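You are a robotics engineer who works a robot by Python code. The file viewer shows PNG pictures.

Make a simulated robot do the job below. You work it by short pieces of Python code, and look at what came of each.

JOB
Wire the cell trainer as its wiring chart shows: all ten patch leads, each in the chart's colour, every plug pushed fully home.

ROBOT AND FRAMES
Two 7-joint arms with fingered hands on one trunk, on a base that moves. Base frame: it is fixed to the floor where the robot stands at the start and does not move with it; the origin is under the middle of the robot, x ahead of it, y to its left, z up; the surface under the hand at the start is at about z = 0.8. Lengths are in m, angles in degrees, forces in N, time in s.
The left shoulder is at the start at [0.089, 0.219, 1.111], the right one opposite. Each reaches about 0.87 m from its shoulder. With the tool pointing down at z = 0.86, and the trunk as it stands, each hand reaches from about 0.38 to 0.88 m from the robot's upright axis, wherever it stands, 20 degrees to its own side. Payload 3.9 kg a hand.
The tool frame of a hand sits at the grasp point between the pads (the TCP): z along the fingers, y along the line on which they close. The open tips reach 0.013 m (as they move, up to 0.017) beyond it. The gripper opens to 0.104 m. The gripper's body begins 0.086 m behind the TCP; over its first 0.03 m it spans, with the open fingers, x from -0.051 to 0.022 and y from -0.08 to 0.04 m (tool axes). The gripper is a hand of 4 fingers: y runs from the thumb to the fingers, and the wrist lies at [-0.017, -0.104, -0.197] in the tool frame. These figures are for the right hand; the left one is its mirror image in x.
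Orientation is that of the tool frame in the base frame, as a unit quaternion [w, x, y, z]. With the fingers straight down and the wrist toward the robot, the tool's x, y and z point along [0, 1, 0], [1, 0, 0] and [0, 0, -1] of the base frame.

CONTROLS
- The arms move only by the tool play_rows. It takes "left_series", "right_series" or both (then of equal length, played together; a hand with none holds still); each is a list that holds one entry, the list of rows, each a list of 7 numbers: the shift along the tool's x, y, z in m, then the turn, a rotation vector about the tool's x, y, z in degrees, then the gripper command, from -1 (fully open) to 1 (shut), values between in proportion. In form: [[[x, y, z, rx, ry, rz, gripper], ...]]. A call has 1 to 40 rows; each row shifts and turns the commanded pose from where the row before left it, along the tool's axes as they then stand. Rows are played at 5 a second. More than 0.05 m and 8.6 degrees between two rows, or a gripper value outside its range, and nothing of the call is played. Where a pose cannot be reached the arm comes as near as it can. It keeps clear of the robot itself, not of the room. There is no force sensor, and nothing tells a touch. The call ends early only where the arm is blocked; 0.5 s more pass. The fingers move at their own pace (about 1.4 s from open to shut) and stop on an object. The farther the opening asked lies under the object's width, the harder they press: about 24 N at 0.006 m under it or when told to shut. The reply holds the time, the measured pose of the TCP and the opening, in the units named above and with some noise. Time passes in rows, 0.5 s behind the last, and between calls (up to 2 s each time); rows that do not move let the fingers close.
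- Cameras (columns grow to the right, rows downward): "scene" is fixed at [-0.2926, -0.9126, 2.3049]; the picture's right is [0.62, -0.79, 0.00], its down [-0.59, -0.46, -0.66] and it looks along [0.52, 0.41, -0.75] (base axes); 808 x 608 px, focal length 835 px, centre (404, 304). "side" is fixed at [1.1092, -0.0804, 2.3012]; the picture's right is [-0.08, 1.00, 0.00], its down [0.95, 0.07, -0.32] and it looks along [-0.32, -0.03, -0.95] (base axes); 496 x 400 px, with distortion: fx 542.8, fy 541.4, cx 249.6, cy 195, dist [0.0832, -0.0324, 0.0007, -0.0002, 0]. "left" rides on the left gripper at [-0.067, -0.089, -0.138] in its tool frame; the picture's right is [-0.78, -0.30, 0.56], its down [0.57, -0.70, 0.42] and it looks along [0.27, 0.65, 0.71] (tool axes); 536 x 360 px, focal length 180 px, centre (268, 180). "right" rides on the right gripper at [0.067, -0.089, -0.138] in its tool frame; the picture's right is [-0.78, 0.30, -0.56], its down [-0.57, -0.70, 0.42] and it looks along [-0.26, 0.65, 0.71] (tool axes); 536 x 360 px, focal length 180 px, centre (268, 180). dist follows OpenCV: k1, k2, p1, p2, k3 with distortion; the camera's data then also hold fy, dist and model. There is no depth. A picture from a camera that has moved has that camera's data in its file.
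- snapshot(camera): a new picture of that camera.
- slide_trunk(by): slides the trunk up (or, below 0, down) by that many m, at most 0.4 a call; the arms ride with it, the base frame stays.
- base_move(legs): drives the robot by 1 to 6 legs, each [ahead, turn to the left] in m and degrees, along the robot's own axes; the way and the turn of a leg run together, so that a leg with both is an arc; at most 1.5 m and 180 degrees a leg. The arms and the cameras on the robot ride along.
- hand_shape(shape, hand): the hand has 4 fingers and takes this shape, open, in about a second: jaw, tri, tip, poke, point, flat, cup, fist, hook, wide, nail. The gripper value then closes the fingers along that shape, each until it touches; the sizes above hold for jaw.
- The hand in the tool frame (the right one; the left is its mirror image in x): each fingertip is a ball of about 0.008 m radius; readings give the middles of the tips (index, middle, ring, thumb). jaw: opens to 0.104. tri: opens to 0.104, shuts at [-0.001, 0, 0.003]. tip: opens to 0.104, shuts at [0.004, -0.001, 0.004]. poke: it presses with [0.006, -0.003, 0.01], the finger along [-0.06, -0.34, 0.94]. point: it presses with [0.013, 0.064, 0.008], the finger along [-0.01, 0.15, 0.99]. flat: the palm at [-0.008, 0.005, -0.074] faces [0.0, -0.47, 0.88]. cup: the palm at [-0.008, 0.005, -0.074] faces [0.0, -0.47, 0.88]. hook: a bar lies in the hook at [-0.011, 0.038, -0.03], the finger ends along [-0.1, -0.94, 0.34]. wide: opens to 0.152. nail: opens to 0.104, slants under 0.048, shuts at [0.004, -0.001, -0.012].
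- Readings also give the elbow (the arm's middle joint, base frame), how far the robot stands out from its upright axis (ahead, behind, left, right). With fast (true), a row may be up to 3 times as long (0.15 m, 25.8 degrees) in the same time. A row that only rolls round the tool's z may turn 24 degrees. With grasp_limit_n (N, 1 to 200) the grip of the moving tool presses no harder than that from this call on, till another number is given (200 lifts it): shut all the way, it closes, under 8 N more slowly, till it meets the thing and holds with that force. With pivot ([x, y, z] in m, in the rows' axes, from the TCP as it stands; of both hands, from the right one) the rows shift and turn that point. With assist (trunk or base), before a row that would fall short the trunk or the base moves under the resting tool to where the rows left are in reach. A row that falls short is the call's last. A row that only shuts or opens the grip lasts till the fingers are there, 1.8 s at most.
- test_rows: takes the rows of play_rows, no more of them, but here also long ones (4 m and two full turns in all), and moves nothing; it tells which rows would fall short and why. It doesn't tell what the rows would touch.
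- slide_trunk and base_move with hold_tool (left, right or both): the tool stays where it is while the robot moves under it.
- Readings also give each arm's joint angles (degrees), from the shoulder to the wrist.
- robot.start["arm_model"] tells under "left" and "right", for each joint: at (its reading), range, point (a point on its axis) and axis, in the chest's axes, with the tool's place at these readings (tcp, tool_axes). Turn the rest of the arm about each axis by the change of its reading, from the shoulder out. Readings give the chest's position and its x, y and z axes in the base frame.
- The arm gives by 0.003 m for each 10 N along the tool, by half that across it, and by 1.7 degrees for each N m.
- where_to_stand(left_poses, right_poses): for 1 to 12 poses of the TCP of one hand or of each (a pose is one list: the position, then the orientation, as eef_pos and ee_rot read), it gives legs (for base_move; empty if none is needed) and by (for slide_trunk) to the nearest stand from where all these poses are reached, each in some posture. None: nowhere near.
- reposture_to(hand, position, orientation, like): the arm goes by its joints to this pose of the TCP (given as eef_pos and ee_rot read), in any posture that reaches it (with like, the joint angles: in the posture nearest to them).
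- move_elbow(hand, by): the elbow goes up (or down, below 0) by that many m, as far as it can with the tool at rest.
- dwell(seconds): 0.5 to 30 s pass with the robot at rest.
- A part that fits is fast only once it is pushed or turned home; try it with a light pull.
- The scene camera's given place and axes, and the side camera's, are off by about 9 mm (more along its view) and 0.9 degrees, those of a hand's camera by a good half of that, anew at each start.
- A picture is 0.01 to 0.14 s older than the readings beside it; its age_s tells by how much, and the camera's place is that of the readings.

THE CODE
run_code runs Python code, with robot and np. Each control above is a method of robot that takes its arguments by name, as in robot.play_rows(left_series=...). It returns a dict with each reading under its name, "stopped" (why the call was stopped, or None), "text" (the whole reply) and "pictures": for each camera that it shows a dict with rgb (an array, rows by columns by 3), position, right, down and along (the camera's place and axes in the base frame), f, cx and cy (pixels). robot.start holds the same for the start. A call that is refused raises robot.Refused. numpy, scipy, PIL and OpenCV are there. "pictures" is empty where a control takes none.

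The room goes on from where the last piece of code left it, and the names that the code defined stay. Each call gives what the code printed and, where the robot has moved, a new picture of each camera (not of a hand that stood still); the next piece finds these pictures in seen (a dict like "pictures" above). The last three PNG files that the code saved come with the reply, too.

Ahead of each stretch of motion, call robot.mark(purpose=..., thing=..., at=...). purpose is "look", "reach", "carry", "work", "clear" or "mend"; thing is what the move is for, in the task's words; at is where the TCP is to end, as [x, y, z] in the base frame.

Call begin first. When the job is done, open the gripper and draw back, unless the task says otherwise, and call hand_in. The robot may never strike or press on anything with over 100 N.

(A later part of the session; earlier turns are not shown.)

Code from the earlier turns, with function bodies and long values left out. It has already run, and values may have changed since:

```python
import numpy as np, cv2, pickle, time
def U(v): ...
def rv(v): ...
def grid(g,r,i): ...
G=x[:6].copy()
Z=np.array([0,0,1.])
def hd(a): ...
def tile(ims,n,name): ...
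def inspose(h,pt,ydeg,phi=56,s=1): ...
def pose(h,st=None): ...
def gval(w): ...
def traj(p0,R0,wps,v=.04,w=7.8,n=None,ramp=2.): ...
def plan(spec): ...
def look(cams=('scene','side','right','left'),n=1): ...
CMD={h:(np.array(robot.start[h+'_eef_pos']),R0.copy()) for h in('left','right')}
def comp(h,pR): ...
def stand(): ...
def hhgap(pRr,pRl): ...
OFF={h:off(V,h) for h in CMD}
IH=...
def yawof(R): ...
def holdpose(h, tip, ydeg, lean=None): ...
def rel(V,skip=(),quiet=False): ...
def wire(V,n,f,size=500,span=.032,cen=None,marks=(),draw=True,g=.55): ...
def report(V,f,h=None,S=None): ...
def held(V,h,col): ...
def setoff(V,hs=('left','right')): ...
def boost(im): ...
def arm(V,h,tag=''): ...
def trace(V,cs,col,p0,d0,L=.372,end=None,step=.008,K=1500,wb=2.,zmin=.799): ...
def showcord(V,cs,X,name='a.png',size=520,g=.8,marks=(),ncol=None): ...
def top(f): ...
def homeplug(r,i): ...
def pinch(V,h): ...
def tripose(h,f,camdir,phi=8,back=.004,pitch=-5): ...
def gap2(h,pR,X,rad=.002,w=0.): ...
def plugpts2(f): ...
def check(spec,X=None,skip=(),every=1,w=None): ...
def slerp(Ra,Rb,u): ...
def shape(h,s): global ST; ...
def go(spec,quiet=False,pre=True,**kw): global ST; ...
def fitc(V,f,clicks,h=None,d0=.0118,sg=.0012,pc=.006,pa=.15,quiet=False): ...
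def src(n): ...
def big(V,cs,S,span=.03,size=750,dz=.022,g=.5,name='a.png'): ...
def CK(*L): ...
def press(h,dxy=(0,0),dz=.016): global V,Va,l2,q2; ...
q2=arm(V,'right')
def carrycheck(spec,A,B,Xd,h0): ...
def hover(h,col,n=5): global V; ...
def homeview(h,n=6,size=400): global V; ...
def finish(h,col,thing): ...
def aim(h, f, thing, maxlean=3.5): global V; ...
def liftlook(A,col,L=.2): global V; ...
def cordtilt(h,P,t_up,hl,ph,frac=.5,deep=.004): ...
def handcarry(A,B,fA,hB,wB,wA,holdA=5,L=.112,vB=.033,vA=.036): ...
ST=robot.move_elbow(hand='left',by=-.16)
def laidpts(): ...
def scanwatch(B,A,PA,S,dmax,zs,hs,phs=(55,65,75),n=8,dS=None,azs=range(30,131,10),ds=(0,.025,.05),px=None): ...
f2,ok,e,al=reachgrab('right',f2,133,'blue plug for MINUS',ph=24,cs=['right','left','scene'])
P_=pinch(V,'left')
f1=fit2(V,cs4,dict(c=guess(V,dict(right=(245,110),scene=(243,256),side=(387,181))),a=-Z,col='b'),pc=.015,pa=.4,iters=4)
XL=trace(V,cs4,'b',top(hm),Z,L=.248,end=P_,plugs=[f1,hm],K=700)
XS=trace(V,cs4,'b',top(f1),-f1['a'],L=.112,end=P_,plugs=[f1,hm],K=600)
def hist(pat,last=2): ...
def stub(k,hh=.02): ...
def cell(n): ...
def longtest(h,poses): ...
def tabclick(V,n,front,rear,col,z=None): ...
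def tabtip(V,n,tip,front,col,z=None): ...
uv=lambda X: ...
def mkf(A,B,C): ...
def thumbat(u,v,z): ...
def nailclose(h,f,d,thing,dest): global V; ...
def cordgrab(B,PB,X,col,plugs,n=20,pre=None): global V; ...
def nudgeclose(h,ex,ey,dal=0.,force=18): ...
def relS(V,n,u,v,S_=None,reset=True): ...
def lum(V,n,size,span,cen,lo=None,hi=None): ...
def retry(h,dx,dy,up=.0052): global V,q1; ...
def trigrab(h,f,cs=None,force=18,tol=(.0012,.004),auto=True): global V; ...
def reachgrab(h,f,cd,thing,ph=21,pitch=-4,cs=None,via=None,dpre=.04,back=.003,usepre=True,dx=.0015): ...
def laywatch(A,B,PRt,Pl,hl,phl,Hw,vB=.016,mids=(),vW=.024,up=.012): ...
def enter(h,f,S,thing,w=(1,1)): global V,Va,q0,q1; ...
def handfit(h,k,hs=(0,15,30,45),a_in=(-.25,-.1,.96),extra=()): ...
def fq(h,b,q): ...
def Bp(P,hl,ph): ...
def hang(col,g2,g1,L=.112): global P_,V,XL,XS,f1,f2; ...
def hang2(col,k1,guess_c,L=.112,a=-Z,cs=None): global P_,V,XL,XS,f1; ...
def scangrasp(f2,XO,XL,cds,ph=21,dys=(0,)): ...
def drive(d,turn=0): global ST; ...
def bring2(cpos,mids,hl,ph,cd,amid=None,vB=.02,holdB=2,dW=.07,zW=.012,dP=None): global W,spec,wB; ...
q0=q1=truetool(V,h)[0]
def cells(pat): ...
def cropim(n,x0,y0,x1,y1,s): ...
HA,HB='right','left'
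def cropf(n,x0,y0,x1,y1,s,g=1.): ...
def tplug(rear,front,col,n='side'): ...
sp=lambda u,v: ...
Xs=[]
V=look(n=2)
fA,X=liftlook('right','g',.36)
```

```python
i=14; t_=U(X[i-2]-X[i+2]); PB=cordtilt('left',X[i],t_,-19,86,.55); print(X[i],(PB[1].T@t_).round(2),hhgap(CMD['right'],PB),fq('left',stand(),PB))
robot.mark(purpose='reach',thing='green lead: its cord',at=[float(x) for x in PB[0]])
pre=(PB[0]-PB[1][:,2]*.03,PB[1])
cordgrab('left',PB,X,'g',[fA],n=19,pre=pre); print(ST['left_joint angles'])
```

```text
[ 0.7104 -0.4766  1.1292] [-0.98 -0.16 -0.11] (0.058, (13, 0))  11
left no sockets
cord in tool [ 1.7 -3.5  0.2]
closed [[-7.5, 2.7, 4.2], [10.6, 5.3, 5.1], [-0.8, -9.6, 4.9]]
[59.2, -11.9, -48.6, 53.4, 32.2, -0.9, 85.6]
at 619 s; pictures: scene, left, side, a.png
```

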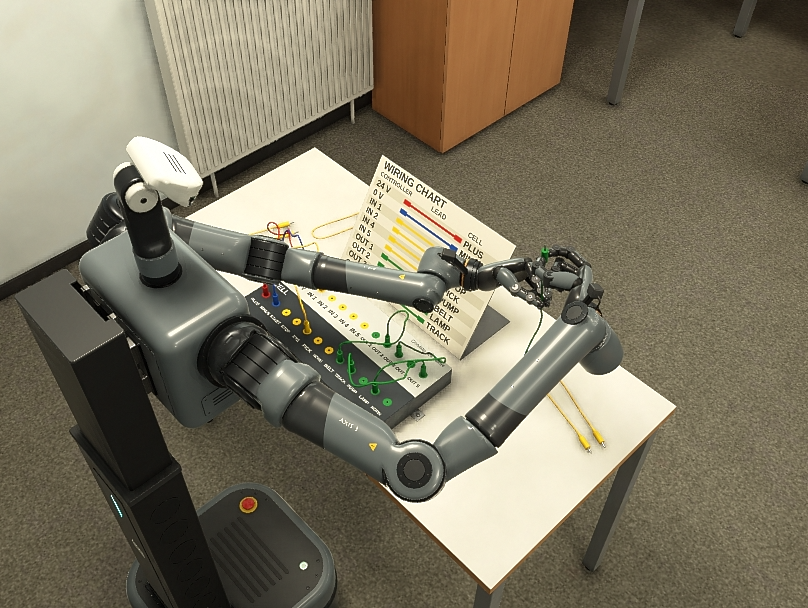

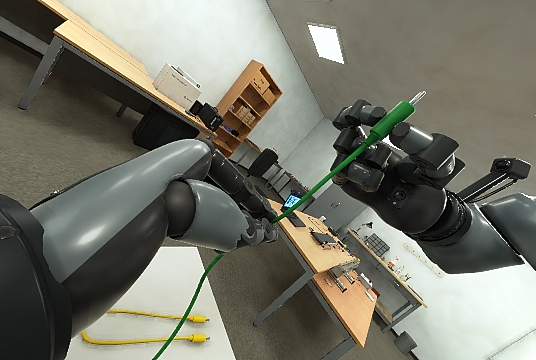

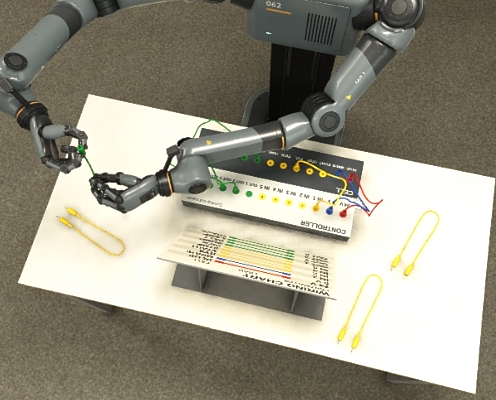

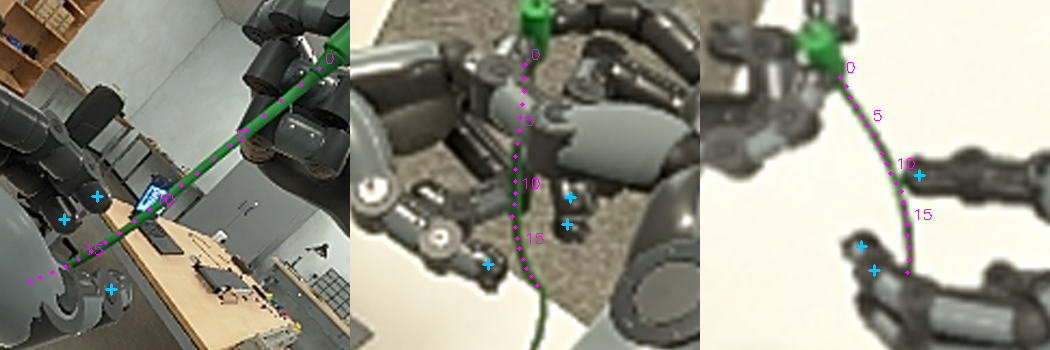

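```python
key=(0,7); S=grid(G,*key)
robot.mark(purpose='carry',thing='green patch lead (OUT 1 to PUMP)',at=[.605,-.085,1.2])
p0=pose('right')[0]; drive(-.128); fA=dict(fA,c=fA['c']+pose('right')[0]-p0)
V=rel(look(n=1),quiet=True); setoff(V); print(S,pinch(V,'left'),fA['c'])
wB=[Bp(p,hh,ph) for p,hh,ph in(([.585,-.42,1.30],-19,50),([.59,-.27,1.315],-20,54),([.60,-.135,1.27],-21,57),([.603,-.085,1.20],-22,58))]
wA=[inspose('right',np.array([.58,-.48,1.26]),5,60,-1),inspose('right',np.array([.615,-.33,1.15]),25,38,-1),inspose('right',np.array([.655,-.175,1.04]),40,24,-1)]
spec=handcarry('right','left',fA,-19,wB,wA); check(spec,every=3)
```

```text
base None [0.0333, 0.0051, -8.3] [0.0387, 0.0031, 1.2358] 620.8
left no sockets
[ 0.6213 -0.1365  0.8531] [ 0.579  -0.4598  1.1304] [ 0.5656 -0.4504  1.2591]
span [127, 124, 123, 125, 126]
 0 hh   56 | l [ 0.583 -0.458  1.132] floor 208.8 chart 222 plugs 175.1 laid (83.6, (45, 258)) | r [ 0.565 -0.45   1.254] floor 385.6 chart 347 plugs 364.7 laid (260.3, (31, 72))
 3 hh   65 | l [ 0.582 -0.461  1.146] floor 288.3 chart 245 plugs 264.9 laid (164.4, (29, 72)) | r [ 0.56  -0.503  1.255] floor 366.7 chart 372 plugs 389.8 laid (286.1, (31, 72))
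 6 hh   81 | l [ 0.582 -0.461  1.15 ] floor 295.2 chart 252 plugs 274.3 laid (172.1, (29, 72)) | r [ 0.554 -0.525  1.257] floor 363.5 chart 384 plugs 404.4 laid (301.2, (31, 73))
 9 hh  117 | l [ 0.582 -0.462  1.16 ] floor 309.5 chart 262 plugs 288.0 laid (186.7, (29, 72)) | r [ 0.539 -0.568  1.26 ] floor 367.3 chart 420 plugs 436.1 laid (333.9, (31, 73))
12 hh   98 | l [ 0.583 -0.452  1.24 ] floor 383.1 chart 301 plugs 357.2 laid (258.4, (31, 72)) | r [ 0.539 -0.568  1.26 ] floor 367.3 chart 420 plugs 436.1 laid (333.9, (31, 73))
15 hh  131 | l [ 0.585 -0.413  1.303] floor 437.0 chart 331 plugs 406.2 laid (311.7, (31, 72)) | r [ 0.544 -0.562  1.261] floor 381.1 chart 414 plugs 436.3 laid (334.0, (31, 73))
18 hh  186 | l [ 0.588 -0.311  1.315] floor 442.7 chart 335 plugs 406.2 laid (315.6, (31, 258)) | r [ 0.565 -0.522  1.263] floor 427.2 chart 380 plugs 420.6 laid (316.8, (18, 72))
21 hh  223 | l [ 0.594 -0.207  1.305] floor 430.9 chart 333 plugs 393.6 laid (303.7, (18, 259)) | r [ 0.587 -0.462  1.256] floor 410.5 chart 335 plugs 387.9 laid (286.0, (18, 72))
24 hh  221 | l [ 0.601 -0.122  1.26 ] floor 384.2 chart 308 plugs 353.8 laid (281.2, (18, 259)) | r [ 0.607 -0.37   1.184] floor 317.5 chart 248 plugs 289.2 laid (196.0, (0, 72))
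27 hh  168 | l [ 0.603 -0.087  1.205] floor 329.0 chart 280 plugs 307.4 laid (231.7, (34, 219)) | r [ 0.629 -0.279  1.117] floor 247.5 chart 189 plugs 214.6 laid (130.4, (0, 258))
30 hh  123 | l [ 0.603 -0.085  1.201] floor 324.9 chart 279 plugs 303.9 laid (227.1, (34, 219)) | r [ 0.65  -0.195  1.058] floor 189.7 chart 153 plugs 156.7 laid (75.7, (0, 260))
32 hh  117 | l [ 0.603 -0.085  1.201] floor 324.9 chart 279 plugs 303.9 laid (227.1, (34, 219)) | r [ 0.655 -0.176  1.044] floor 176.2 chart 145 plugs 143.9 laid (63.7, (0, 267))
33 rows: every row is in reach
at 622 s; pictures: scene, right, left, side
```

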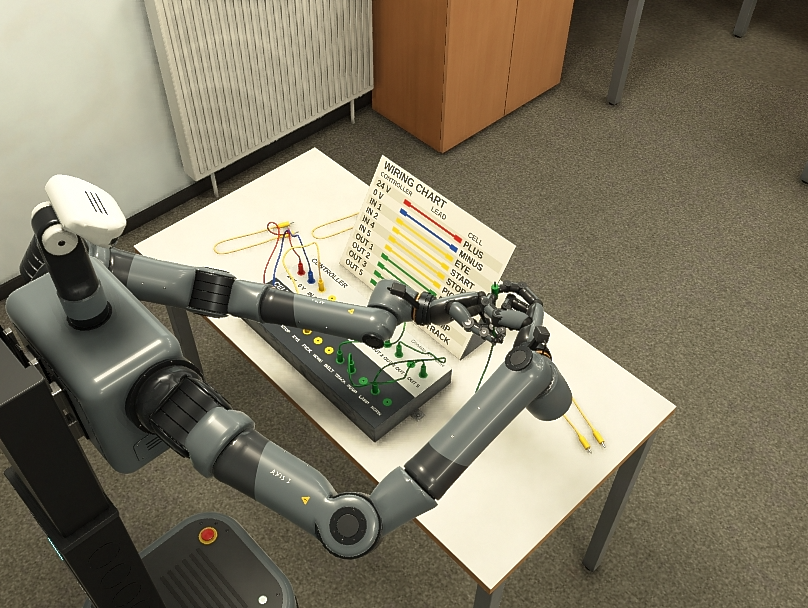

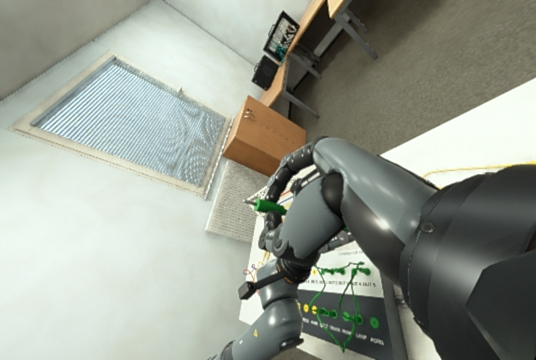

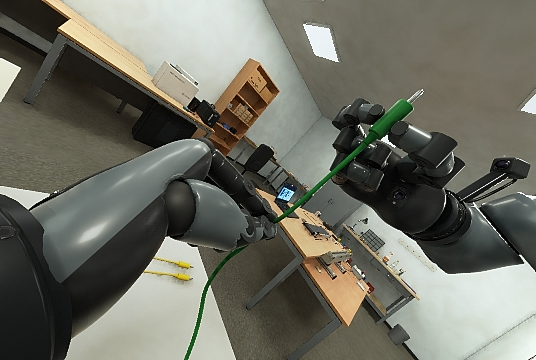

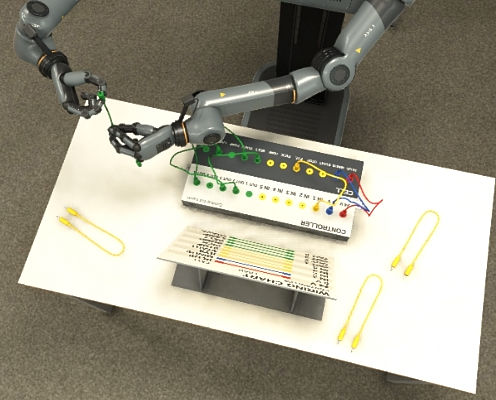

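```python
go(spec); shape('right','tri'); print(ST['chest position'])
V=rel(look(n=1),quiet=True)
```

```text
33 rows, clock 631.7
  left [ 0.599  -0.0847  1.2016] err [-3.8  0.8  0.8] w 0.0002 q [50, 59, -35, 120, 80, -44, 72]
  right [ 0.653  -0.1745  1.0455] err [-2.3  1.1  1.4] w 0.0303 q [53, 43, -32, 85, 90, -73, -3]
[0.035, 0.0028, 1.2332]
at 633 s; pictures: scene, right, left, side
```

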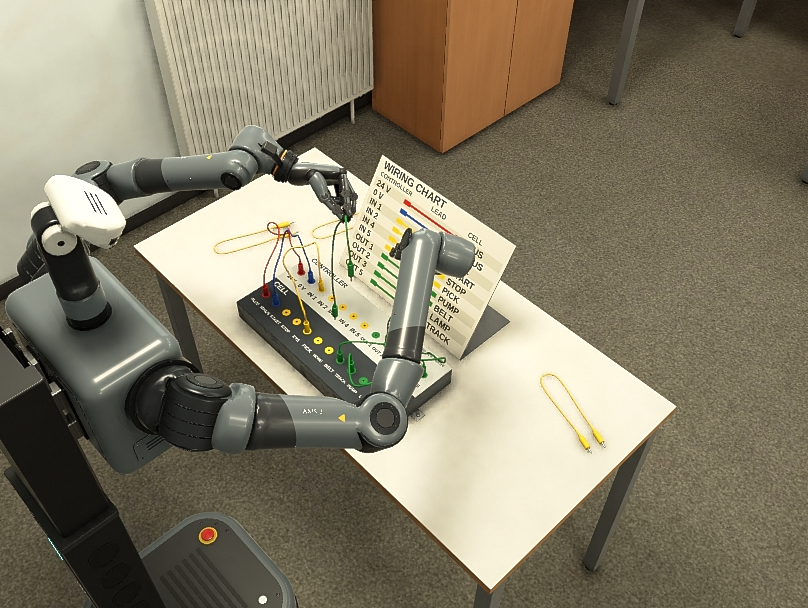

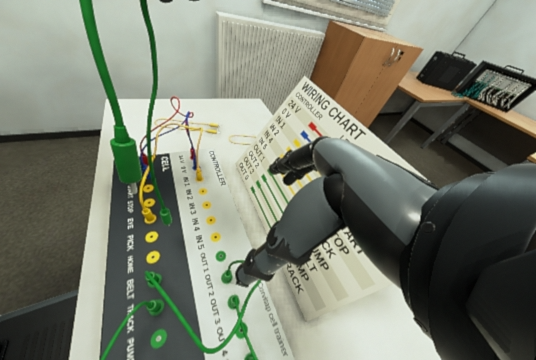

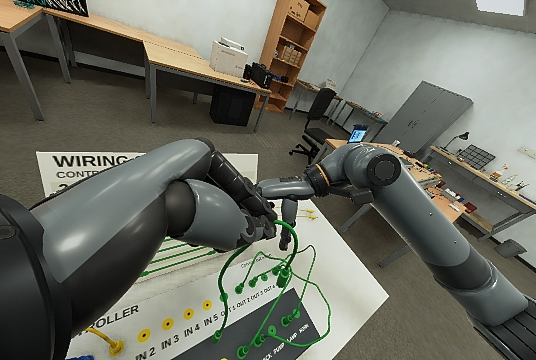

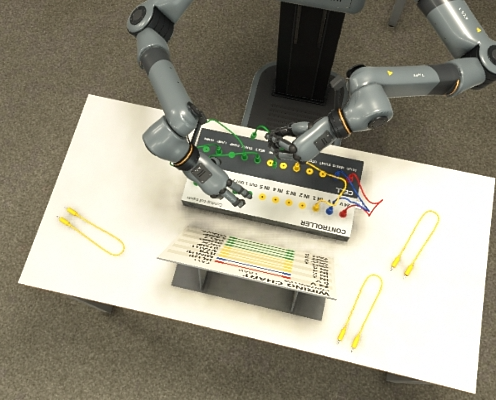

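```python
hang('g',dict(right=(165,214),left=(217,336),scene=(335,310)),dict(right=(126,160),left=(284,275),scene=(351,270),side=(253,135)))
XO=np.r_[plugpts2(f1),XS]; h0=yawof(CMD[HB][1]); print(S,h0)
scangrasp(f2,XO,XL,(105,120,135,150))
IH['right']=(np.array([-.002,.0008,.0068]),U([-.27,-.1,.96])); PRt=holdpose('right',S+[0,0,.006],15)
dS=(np.r_[XS[:8],plugpts2(f1)]-P_)@rv([0,0,-h0]).T
res=scanwatch(HB,HA,PRt,S,.215,(1.0,1.025,1.05,1.075),range(-40,31,10),dS=dS,azs=range(50,141,10))
```

```text
[ 0.5632 -0.0713  0.9452] [[-0.02, 0.76], [-0.22, -0.32], [-0.8, -0.72]]
c [ 0.563  -0.0706  0.9415] lean(deg x,y) [-2.7  2.3] sd [0.35 0.48 0.55] rms 0.18
[ 0.5591 -0.1299  1.1105] [[0.32, 0.01], [0.39, 0.78], [-0.27, -0.85], [-0.77, -0.13]]
c [ 0.5601 -0.1268  1.1069] lean(deg x,y) [-9.5 -9.2] sd [0.12 0.34 0.17] rms 0.16
pinch [ 0.5996 -0.0859  1.1979]
[[0.564, -0.072, 0.963], [0.566, -0.07, 0.995], [0.568, -0.067, 1.027], [0.572, -0.065, 1.058], [0.58, -0.06, 1.088], [0.593, -0.054, 1.117], [0.598, -0.058, 1.148], [0.597, -0.073, 1.176]]
[ 0.6213 -0.1365  0.8531] -20.057161908049203
0 105 other leg  16 own cord  12 los  81 laid  30 hands 104 True
0 120 other leg  12 own cord  11 los  69 laid  33 hands 102 True
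0 135 other leg  14 own cord   9 los  56 laid  39 hands 100 True
0 150 other leg  20 own cord   7 los  45 laid  40 hands  92 True
[0.739, 0.004, 1.0] -20 75 gap 0.147 az 76 daz 104 el 41 los 0.012 0.032 0.053 px [301.0, 317.0] short 88.1 90 laid 18.0
[0.713, 0.022, 1.0] -10 75 gap 0.15 az 86 daz 94 el 41 los 0.013 0.032 0.053 px [301.0, 317.0] short 92.2 69 laid 11.0
[0.713, 0.022, 1.0] -20 75 gap 0.153 az 82 daz 98 el 40 los 0.013 0.032 0.037 px [298.0, 295.0] short 96.1 61 laid 13.2
[0.684, 0.036, 1.0] -10 75 gap 0.158 az 92 daz 88 el 40 los 0.014 0.032 0.037 px [298.0, 295.0] short 99.1 47 laid 8.7
[0.684, 0.036, 1.0] -20 75 gap 0.158 az 88 daz 93 el 39 los 0.014 0.032 0.02 px [292.0, 277.0] short 105.1 41 laid 12.9
[0.713, 0.022, 1.0] -30 75 gap 0.154 az 78 daz 103 el 39 los 0.013 0.03 0.02 px [292.0, 277.0] short 102.3 52 laid 30.7
[0.72, -0.019, 1.0] -20 75 gap 0.119 az 79 daz 101 el 44 los 0.011 0.032 0.042 px [288.0, 312.0] short 59.7 102 laid 8.7
[0.698, -0.004, 1.0] -30 75 gap 0.125 az 80 daz 101 el 41 los 0.012 0.032 0.013 px [281.0, 277.0] short 74.3 74 laid 16.0
at 636 s; pictures: a.png
```

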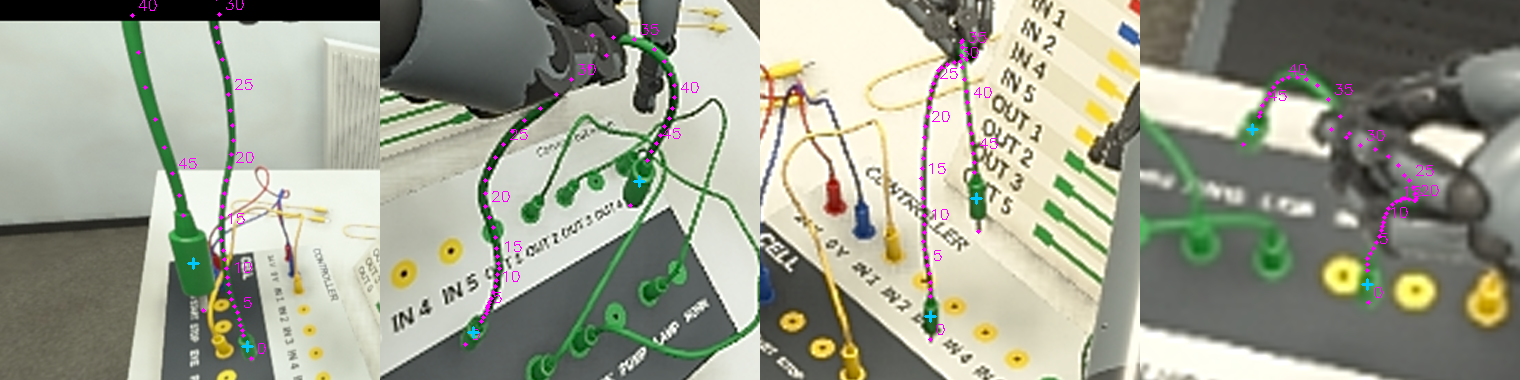

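```python
for cd in(120,135,150):
    PG_=tripose('right',f2,hd(cd),phi=21,back=.003,pitch=-4); pre=(PG_[0]-hd(cd)*.04+Z*.005,PG_[1])
    for via in(None,(np.array([.635,-.115,.985]),PG_[1])):
        sp_={'right':dict(wps=([via] if via else [])+[comp('right',pre),comp('right',PG_)+(.013,)],v=.028,g=gval(.030),gr=(0,1e-3))}
        pp=plan(sp_)['right'][0]; print(cd,via is not None,round(yawof(PG_[1])),[gap2('right',q,XO,.005,.03)[0] for q in pp],min(gap2('right',q,laidpts(),.003,.05)[0] for q in pp))
```

```text
120 False 28 [85.7, 72.2, 55.5, 43.3, 34.9, 27.3, 19.3, 14.7, 12.8] 25.1
120 True 28 [86.1, 63.7, 35.1, 20.6, 28.9, 33.0, 29.0, 21.7, 15.5, 12.8] 27.9
135 False 43 [86.4, 74.3, 55.7, 42.0, 35.8, 33.5, 22.8, 15.9, 13.9] 32.3
135 True 43 [87.5, 73.9, 53.0, 39.6, 32.4, 35.7, 32.0, 23.4, 16.3, 13.9] 29.9
150 False 58 [87.4, 77.7, 60.0, 46.2, 36.1, 30.9, 28.1, 26.8, 23.3, 21.4] 33.4
150 True 58 [88.9, 82.8, 69.9, 59.8, 41.7, 31.2, 29.6, 27.5, 22.9, 21.4] 33.4
at 636 s; pictures: none, as the robot has not moved
```

```python
h='right'
fg,ok,e,al=reachgrab('right',f2,132,'green plug for OUT 1',ph=21,cs=['right','left'],back=.003,dx=0)
```

```text
laid 32.5 hands 0.1
c [ 0.5627 -0.0708  0.9417] lean(deg x,y) [-1.3  3.2] sd [0.46 0.47 0.54] rms 0.14
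   in hand c [-1.8 -1.2  5.3] a [-0.358 -0.042  0.933] tips along [-6.3  1.6 -2.6] dist [25.  26.3 22.5]
axis off centre mm [-0.2 -1.1] tips along -1.8
closed [[7.4, 7.0, 4.0], [-11.0, 6.4, 3.9], [0.1, -13.0, 2.6]]
at 640 s; pictures: scene, right, side, c.png
```

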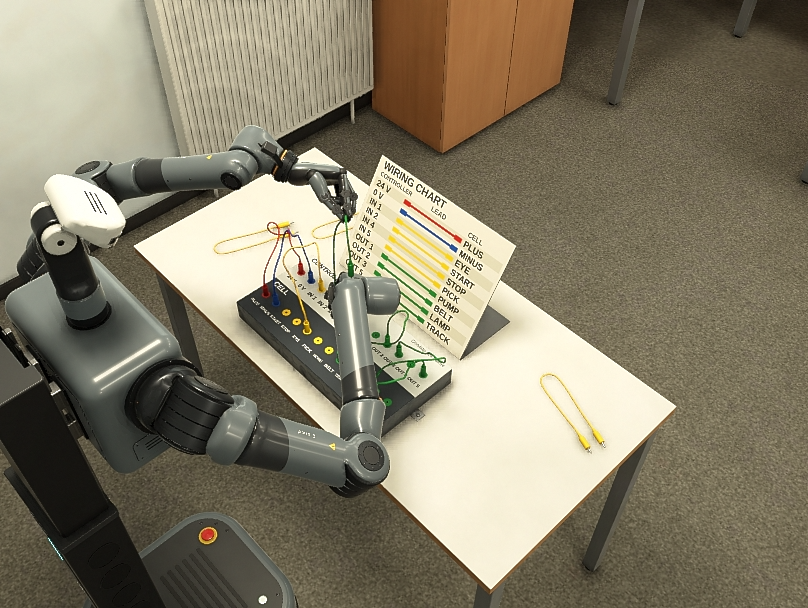

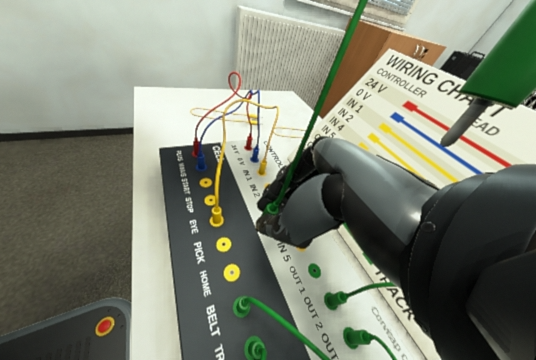

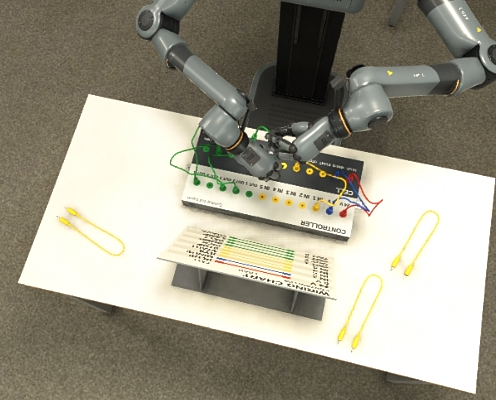

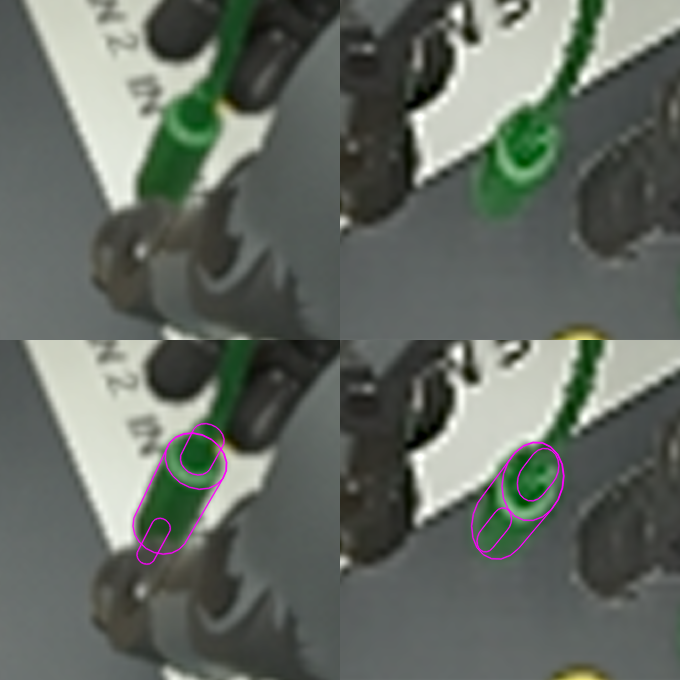

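```python
V=rel(look(n=1),quiet=True); setoff(V)
IH['right']=(np.array([-.002,-.0015,.0068]),U([-.27,-.09,.96])); PRt=holdpose('right',S+[0,0,.007],22)
pr,Rr=CMD[HA]; Hw=Bp([.682,.036,1.003],-20,75)
TB=traj(*CMD[HB],[Bp([.618,-.03,1.178],-21,61),Bp([.655,.018,1.105],-20,68),Hw],.022,ramp=2)
TA=[CMD[HA]]*3+traj(pr,Rr,[(PRt[0]+[-.012,.016,.024],slerp(Rr,PRt[1],.85)),comp(HA,PRt)+(.007,)],.012,n=len(TB)-3)
spec={HA:dict(T=TA),HB:dict(T=TB)}
carrycheck(spec,HA,HB,np.r_[XS[:8],plugpts2(f1)],h0); check(spec,every=2); print(fq('left',stand(),Hw))
```

```text
dangling gap, span, hands [(17.0, 257, 105), (25.5, 253, 119), (29.3, 247, 135), (30.2, 241, 141), (35.3, 236, 142), (48.8, 233, 146), (62.3, 231, 149), (72.0, 228, 151), (79.1, 226, 152), (87.1, 223, 153), (94.5, 219, 154), (98.4, 215, 153), (99.2, 213, 153)]
 0 hh  105 | r [ 0.566 -0.071  0.945] floor 76.7 chart 186 plugs 65.8 laid (50.8, (2, 238)) | l [ 0.604 -0.079  1.2  ] floor 323.3 chart 278 plugs 301.2 laid (222.8, (31, 219))
 2 hh  135 | r [ 0.566 -0.071  0.945] floor 76.7 chart 186 plugs 65.8 laid (50.8, (2, 238)) | l [ 0.614 -0.04   1.185] floor 307.1 chart 266 plugs 275.5 laid (190.4, (31, 219))
 4 hh  142 | r [ 0.579 -0.085  0.94 ] floor 71.5 chart 172 plugs 62.4 laid (44.1, (4, 241)) | l [ 0.631 -0.009  1.157] floor 276.8 chart 241 plugs 241.3 laid (152.0, (31, 219))
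 6 hh  149 | r [ 0.6   -0.109  0.928] floor 60.1 chart 149 plugs 58.1 laid (23.8, (29, 272)) | l [0.651 0.014 1.117] floor 233.8 chart 205 plugs 199.6 laid (107.7, (29, 219))
 8 hh  152 | r [ 0.613 -0.124  0.914] floor 47.5 chart 133 plugs 38.5 laid (6.4, (28, 272)) | l [0.665 0.026 1.075] floor 189.4 chart 172 plugs 159.7 laid (67.3, (29, 219))
10 hh  154 | r [ 0.622 -0.133  0.9  ] floor 33.0 chart 118 plugs 23.9 laid (-4.8, (35, 268)) | l [0.677 0.035 1.029] floor 141.0 chart 138 plugs 114.2 laid (37.2, (29, 219))
12 hh  153 | r [ 0.624 -0.136  0.892] floor 25.2 chart 112 plugs 18.3 laid (-12.0, (35, 268)) | l [0.682 0.036 1.004] floor 115.3 chart 121 plugs 91.4 laid (15.3, (36, 167))
13 rows: every row is in reach
 53
at 640 s; pictures: scene, side
```

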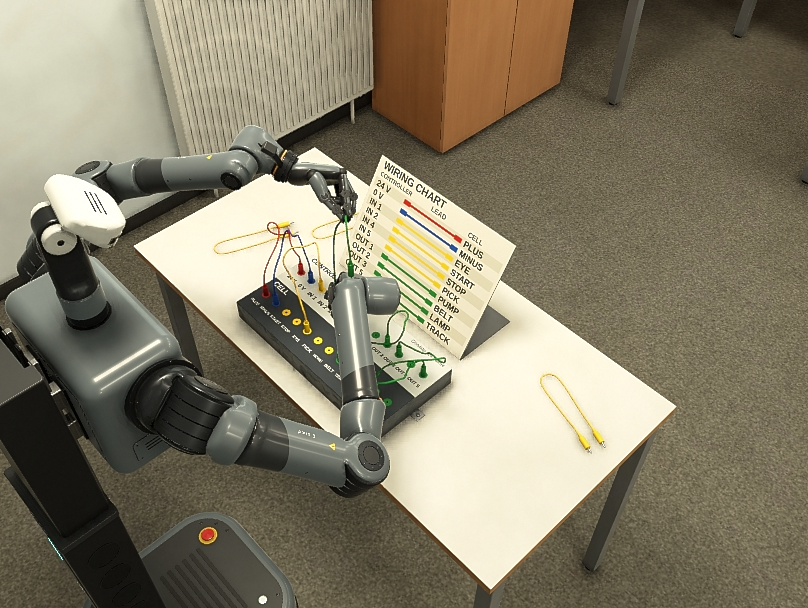

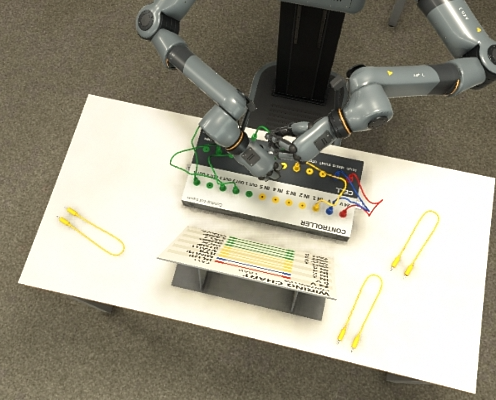

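```python
robot.mark(purpose='carry',thing='green plug over OUT 1',at=[float(x) for x in PRt[0]])
go(spec); hover(h,'g')
```

```text
13 rows, clock 643.6
  right [ 0.6194 -0.1361  0.8943] err [-4.8 -0.3  2.3] w 0.0022 q [33, 41, -44, 101, 52, -50, 23]
  left [0.6789 0.0365 1.0058] err [-3.   0.7  1.8] w 0.0002 q [25, 45, -19, 89, 114, -46, 15]
left n 3 dt [ 0.38  1.24 -0.77] dr [ 0.01 -0.   -0.  ] sd [0.36 0.89 1.07] max px 0.03
right n 7 dt [ 0.09 -0.45 -0.79] dr [-0.    0.01  0.03] sd [0.2  0.23 0.15] max px 0.09
 right true [ 0.6202 -0.1354  0.8947] minus cmd mm [-4.    0.38  2.67] deg [ 0.05 -0.11  0.06] tips [[7.4, 7.0, 4.0], [-11.0, 6.4, 3.9], [-0.8, -12.2, 2.7]]
at 644 s; pictures: scene, right, left, side, a.png, b.png
```

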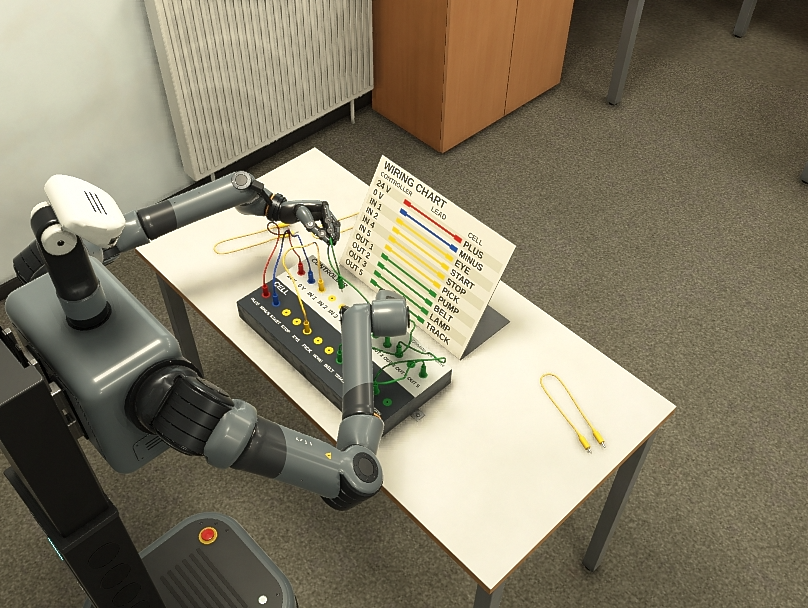

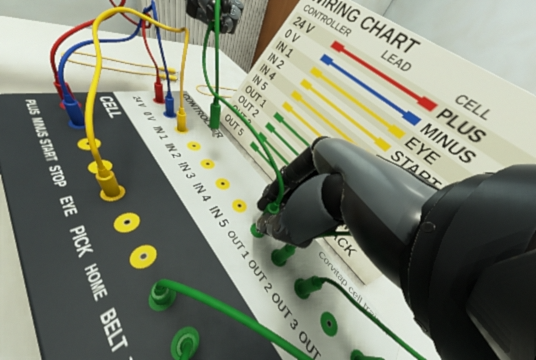

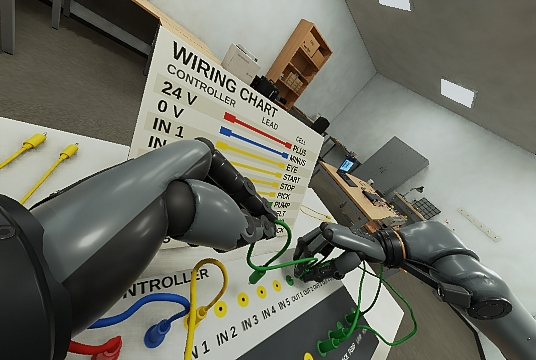

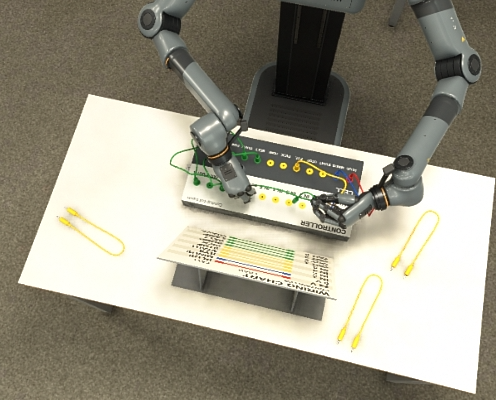

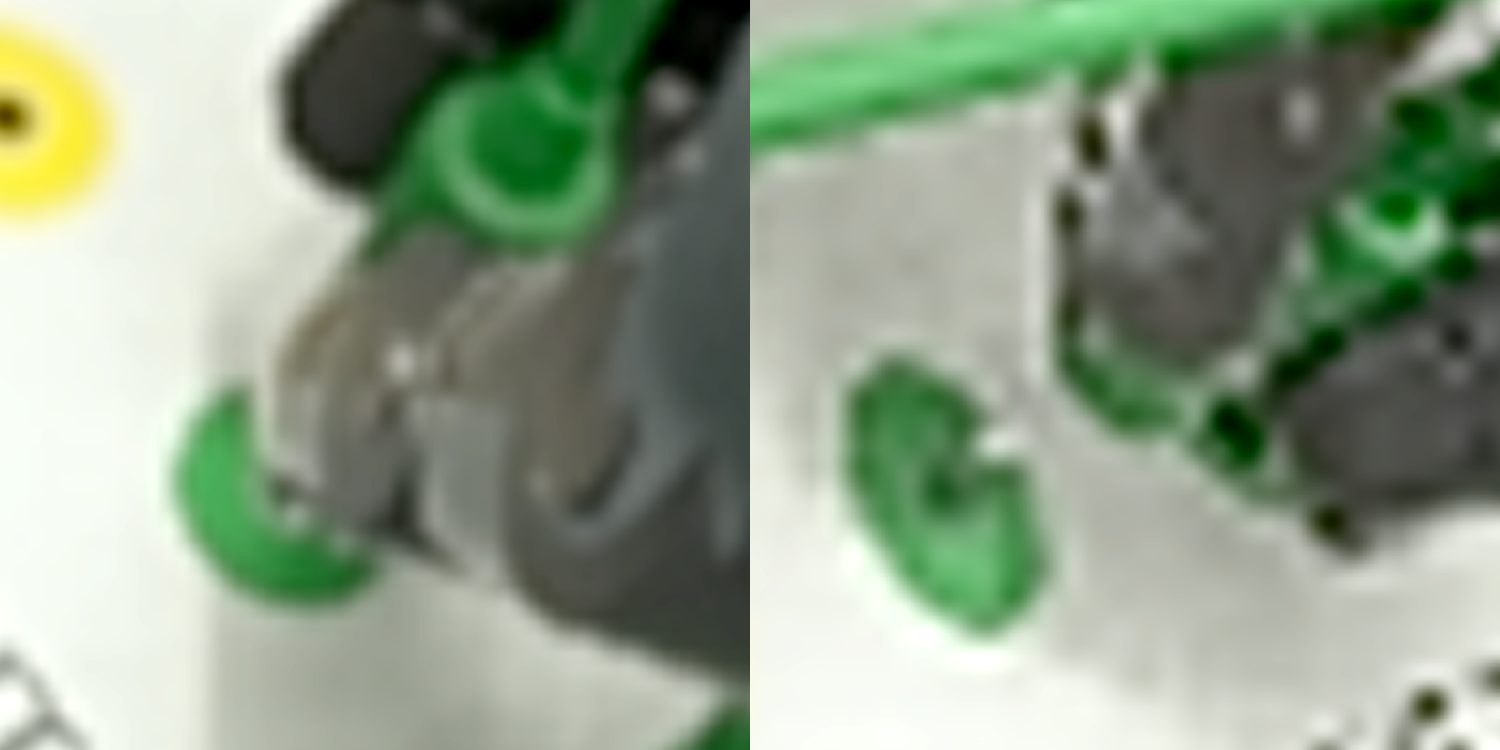

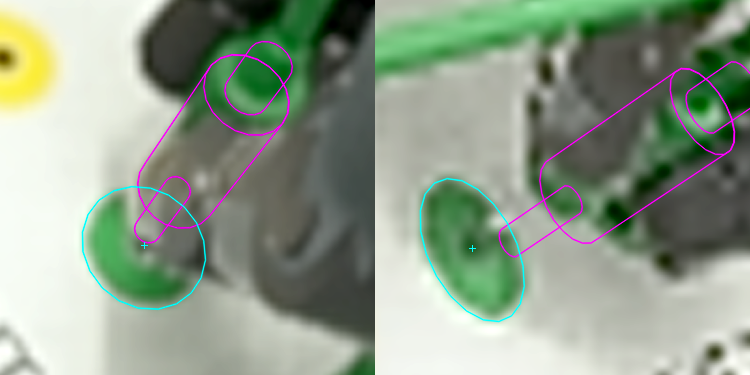

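```python
ck=CK(('right','ring',440,145,.4),('right','ring',468,203,.4),('right','ring',530,232,.4),('right','ring',588,200,.5),('right','ring',478,92,.6),('right','edge',372,240,.6),('right','edge',412,145,.6),('right','top',575,80,1.2),
      ('left','fring',1066,360,.6),('left','fring',1092,403,.6),('left','fring',1135,430,.6),('left','axis',997,440,.6),('left','tip',982,448,1.))
f=fitc(V,held(V,h,'g'),ck,h,pc=.004,pa=.08); report(V,f,h,S)
tile([boost(wire(V,n_,f,750,.027,cen=S+[0,0,.02],g=.5,marks=[S])) for n_ in('right','left')],2,'b.png')
```

```text
residuals [('r', 'ring', [0.1]), ('r', 'ring', [-0.1]), ('r', 'ring', [0.0]), ('r', 'ring', [0.1]), ('r', 'ring', [0.3]), ('r', 'edge', [-0.7]), ('r', 'edge', [0.4]), ('r', 'top', [-0.9, 1.1]), ('l', 'fring', [0.4]), ('l', 'fring', [0.2]), ('l', 'fring', [-0.2]), ('l', 'axis', [-0.3]), ('l', 'tip', [1.0, -0.3])]
c [ 0.6218 -0.136   0.8882] lean(deg x,y) [ 0.3 -0.9] sd [0.82 1.24 0.84] rms 0.64
   tip-socket mm [0.65 0.14 7.97]
   in hand c [-2.9  0.7  6. ] a [-0.29  -0.089  0.953] tips along [-5.5 -0.2 -2.6] dist [10.9 10.2 13.2]
at 644 s; pictures: b.png
```

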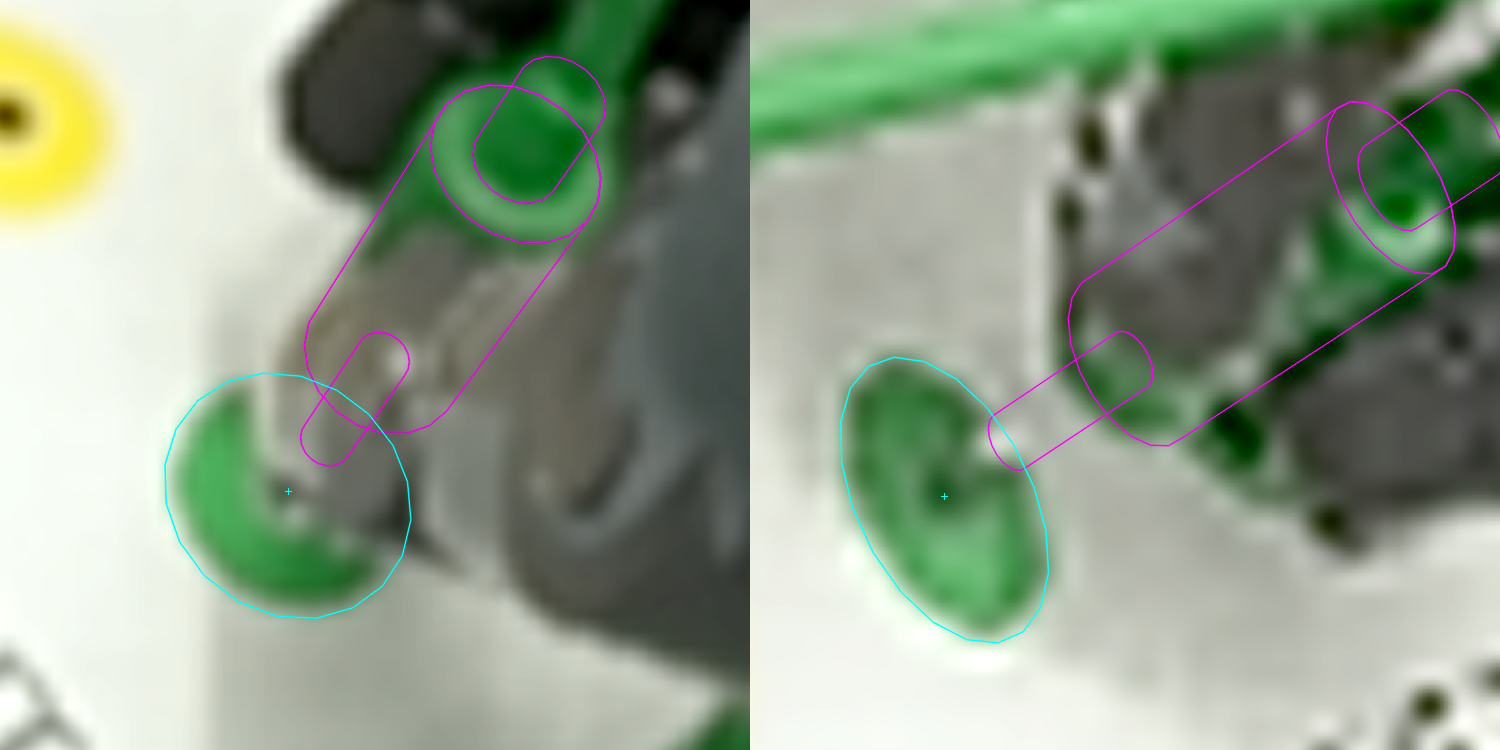

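```python
lg=aim(h,f,'green plug into OUT 1')
```

```text
left to go [-0.1  0.3 -1.3]
moved [  0.1  -0.  -10.9] lag [0.7 0.1 1.1] off target [ 0.7  0.1 -2.9]
[[7.4, 7.0, 4.0], [-11.2, 6.5, 2.9], [-0.8, -12.2, 2.7]]
at 645 s; pictures: scene, right, side, a.png
```

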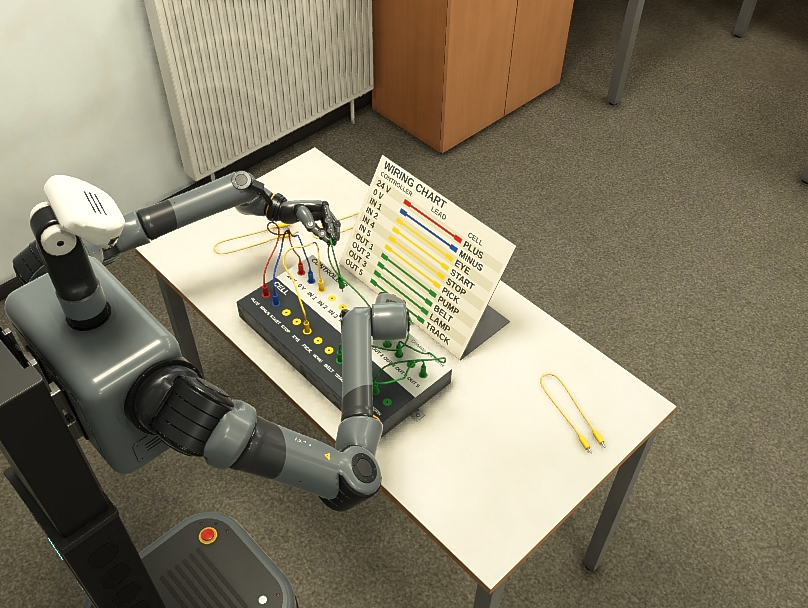

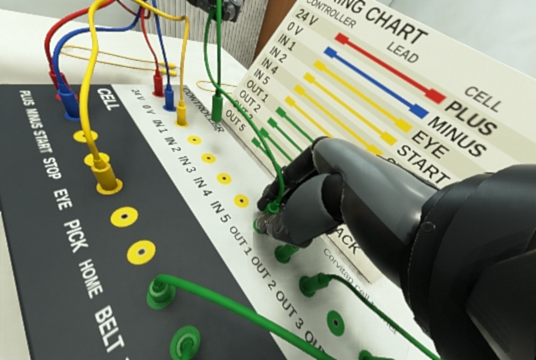

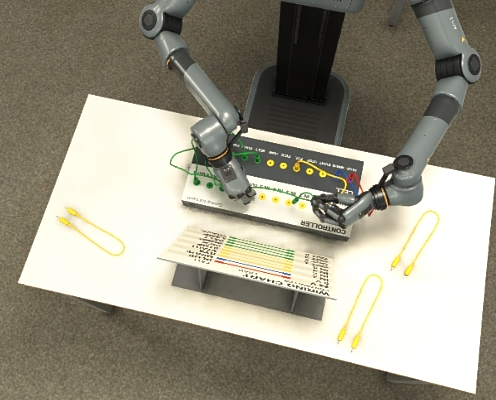

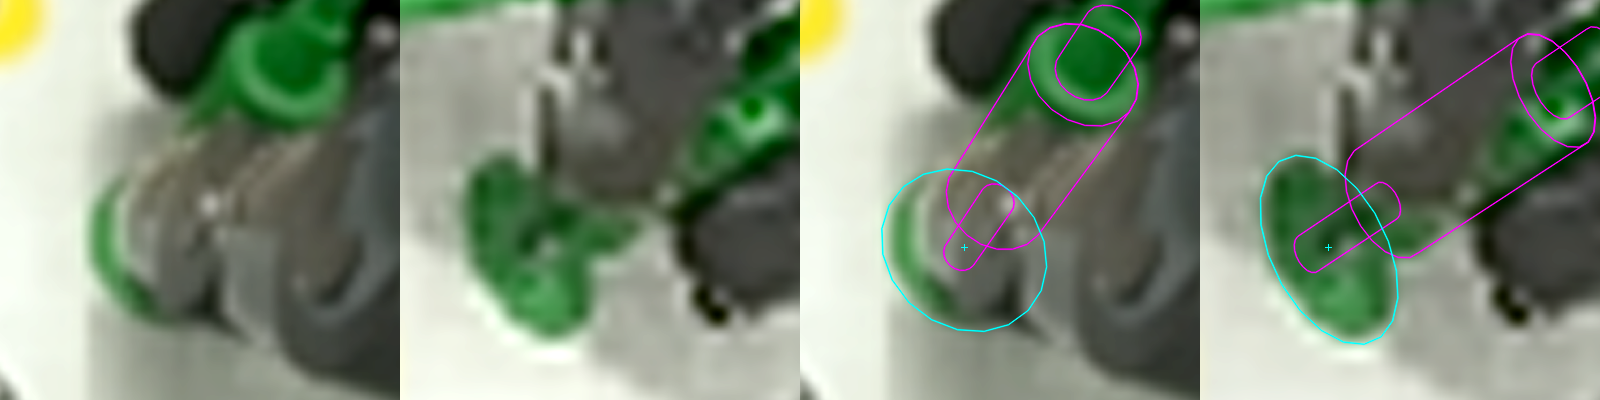

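```python
def seatit(h,f,col,thing,dz=.018,lg=(0,0)):
    press(h,f['a'][:2]*.014-np.array(lg[:2])*.0008,dz); ex=S[2]+.0136+(q0[2]-f['c'][2]); print('stop - expected mm',round((q2[2]-ex)*1e3,1))
    if -.004<q2[2]-ex<.0016: return finish(h,col,thing)
    print('NOT at the expected depth'); homeview(h); return False
ok=seatit(h,f,'g','green plug in OUT 1',dz=.0185,lg=lg); print(ok)
```

```text
pressed: moved [ 0.2  0.1 -7. ] tcp z 0.8768 true-cmd [-2.5  0.5 14.3] tips [[6.9, 5.1, 3.6], [-11.2, 6.5, 2.9], [-1.3, -11.6, 2.4]]
stop - expected mm 3.6
NOT at the expected depth
False
at 647 s; pictures: scene, right, side, a.png
```

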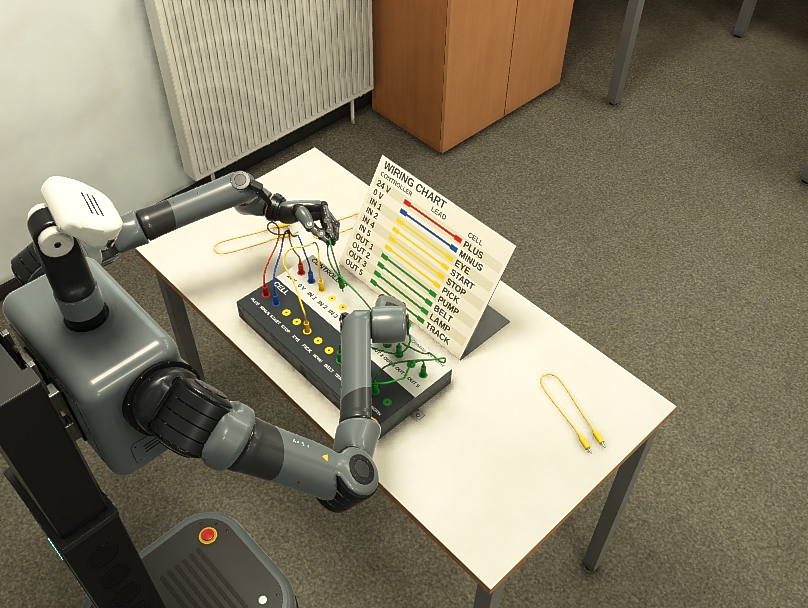

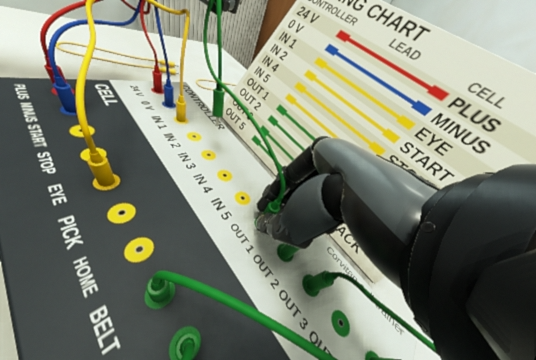

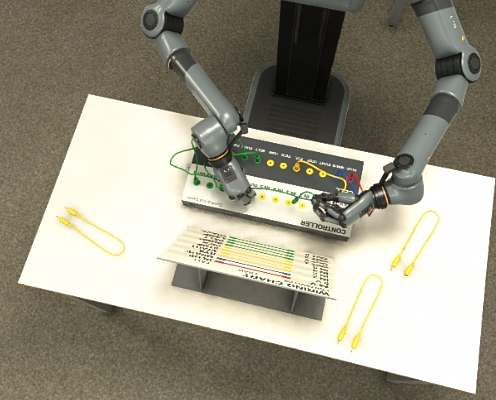

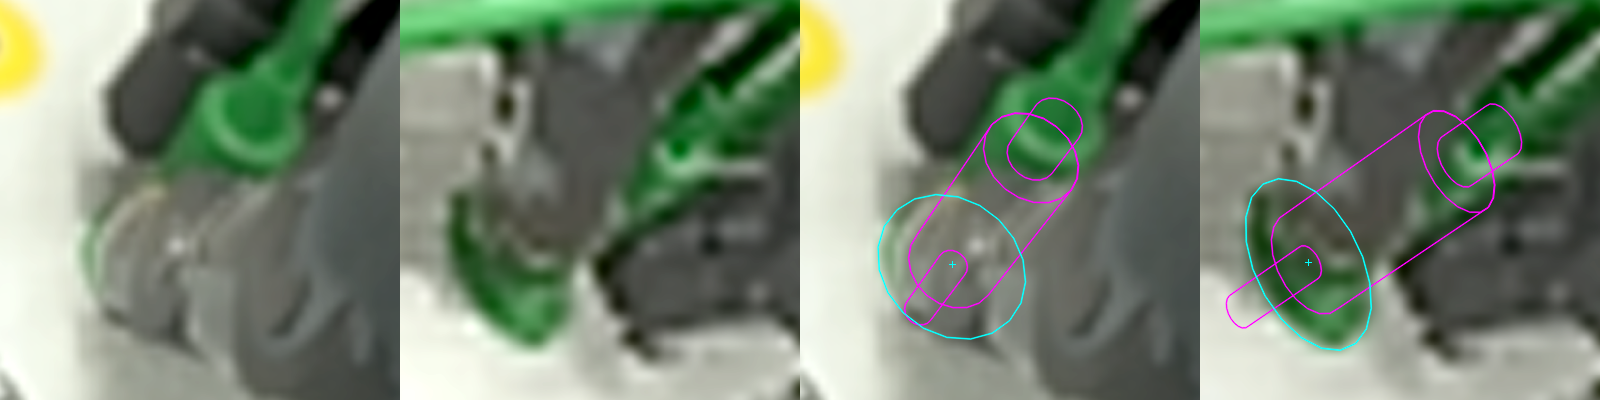

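```python
def unload(h,thing):
    global V
    robot.mark(purpose='mend',thing=thing,at=[float(x) for x in q2+[0,0,.003]])
    p,R=CMD[h]; u=q2[2]-p[2]-max(OFF[h][0][2],0)*.6-.0005; T=traj(p,R,[(p+[0,0,u],R)],.005,ramp=1); n=len(T); T+=[T[-1]]*3+traj(*T[-1],[(p+[0,0,u+.003],R)],.004,ramp=1)
    go({h:dict(T=T,gs=[1.]*n+[gval(.024)])},quiet=True)
    V=rel(look(n=1),skip=[key],quiet=True);V=rel(look(n=8),skip=[key],quiet=True); arm(V,h); setoff(V); o='left' if h=='right' else 'right'
    big(V,[h,o],S,span=.027,dz=.02,name='b.png')
    tile([boost(wire(V,n_,homeplug(*key),500,.027,cen=S+[0,0,.02],g=.5,marks=[S])) for n_ in(h,o)],2,'a.png')
unload(h,'green plug in OUT 1')
```

```text
right true [ 0.6204 -0.1357  0.8804] minus cmd mm [-2.56  0.23  2.76] deg [ 0.09 -0.08  0.11] tips [[9.4, 19.7, 3.9], [-11.1, 19.0, 4.1], [-0.2, -21.8, 2.7]]
at 650 s; pictures: scene, right, side, b.png, a.png
```

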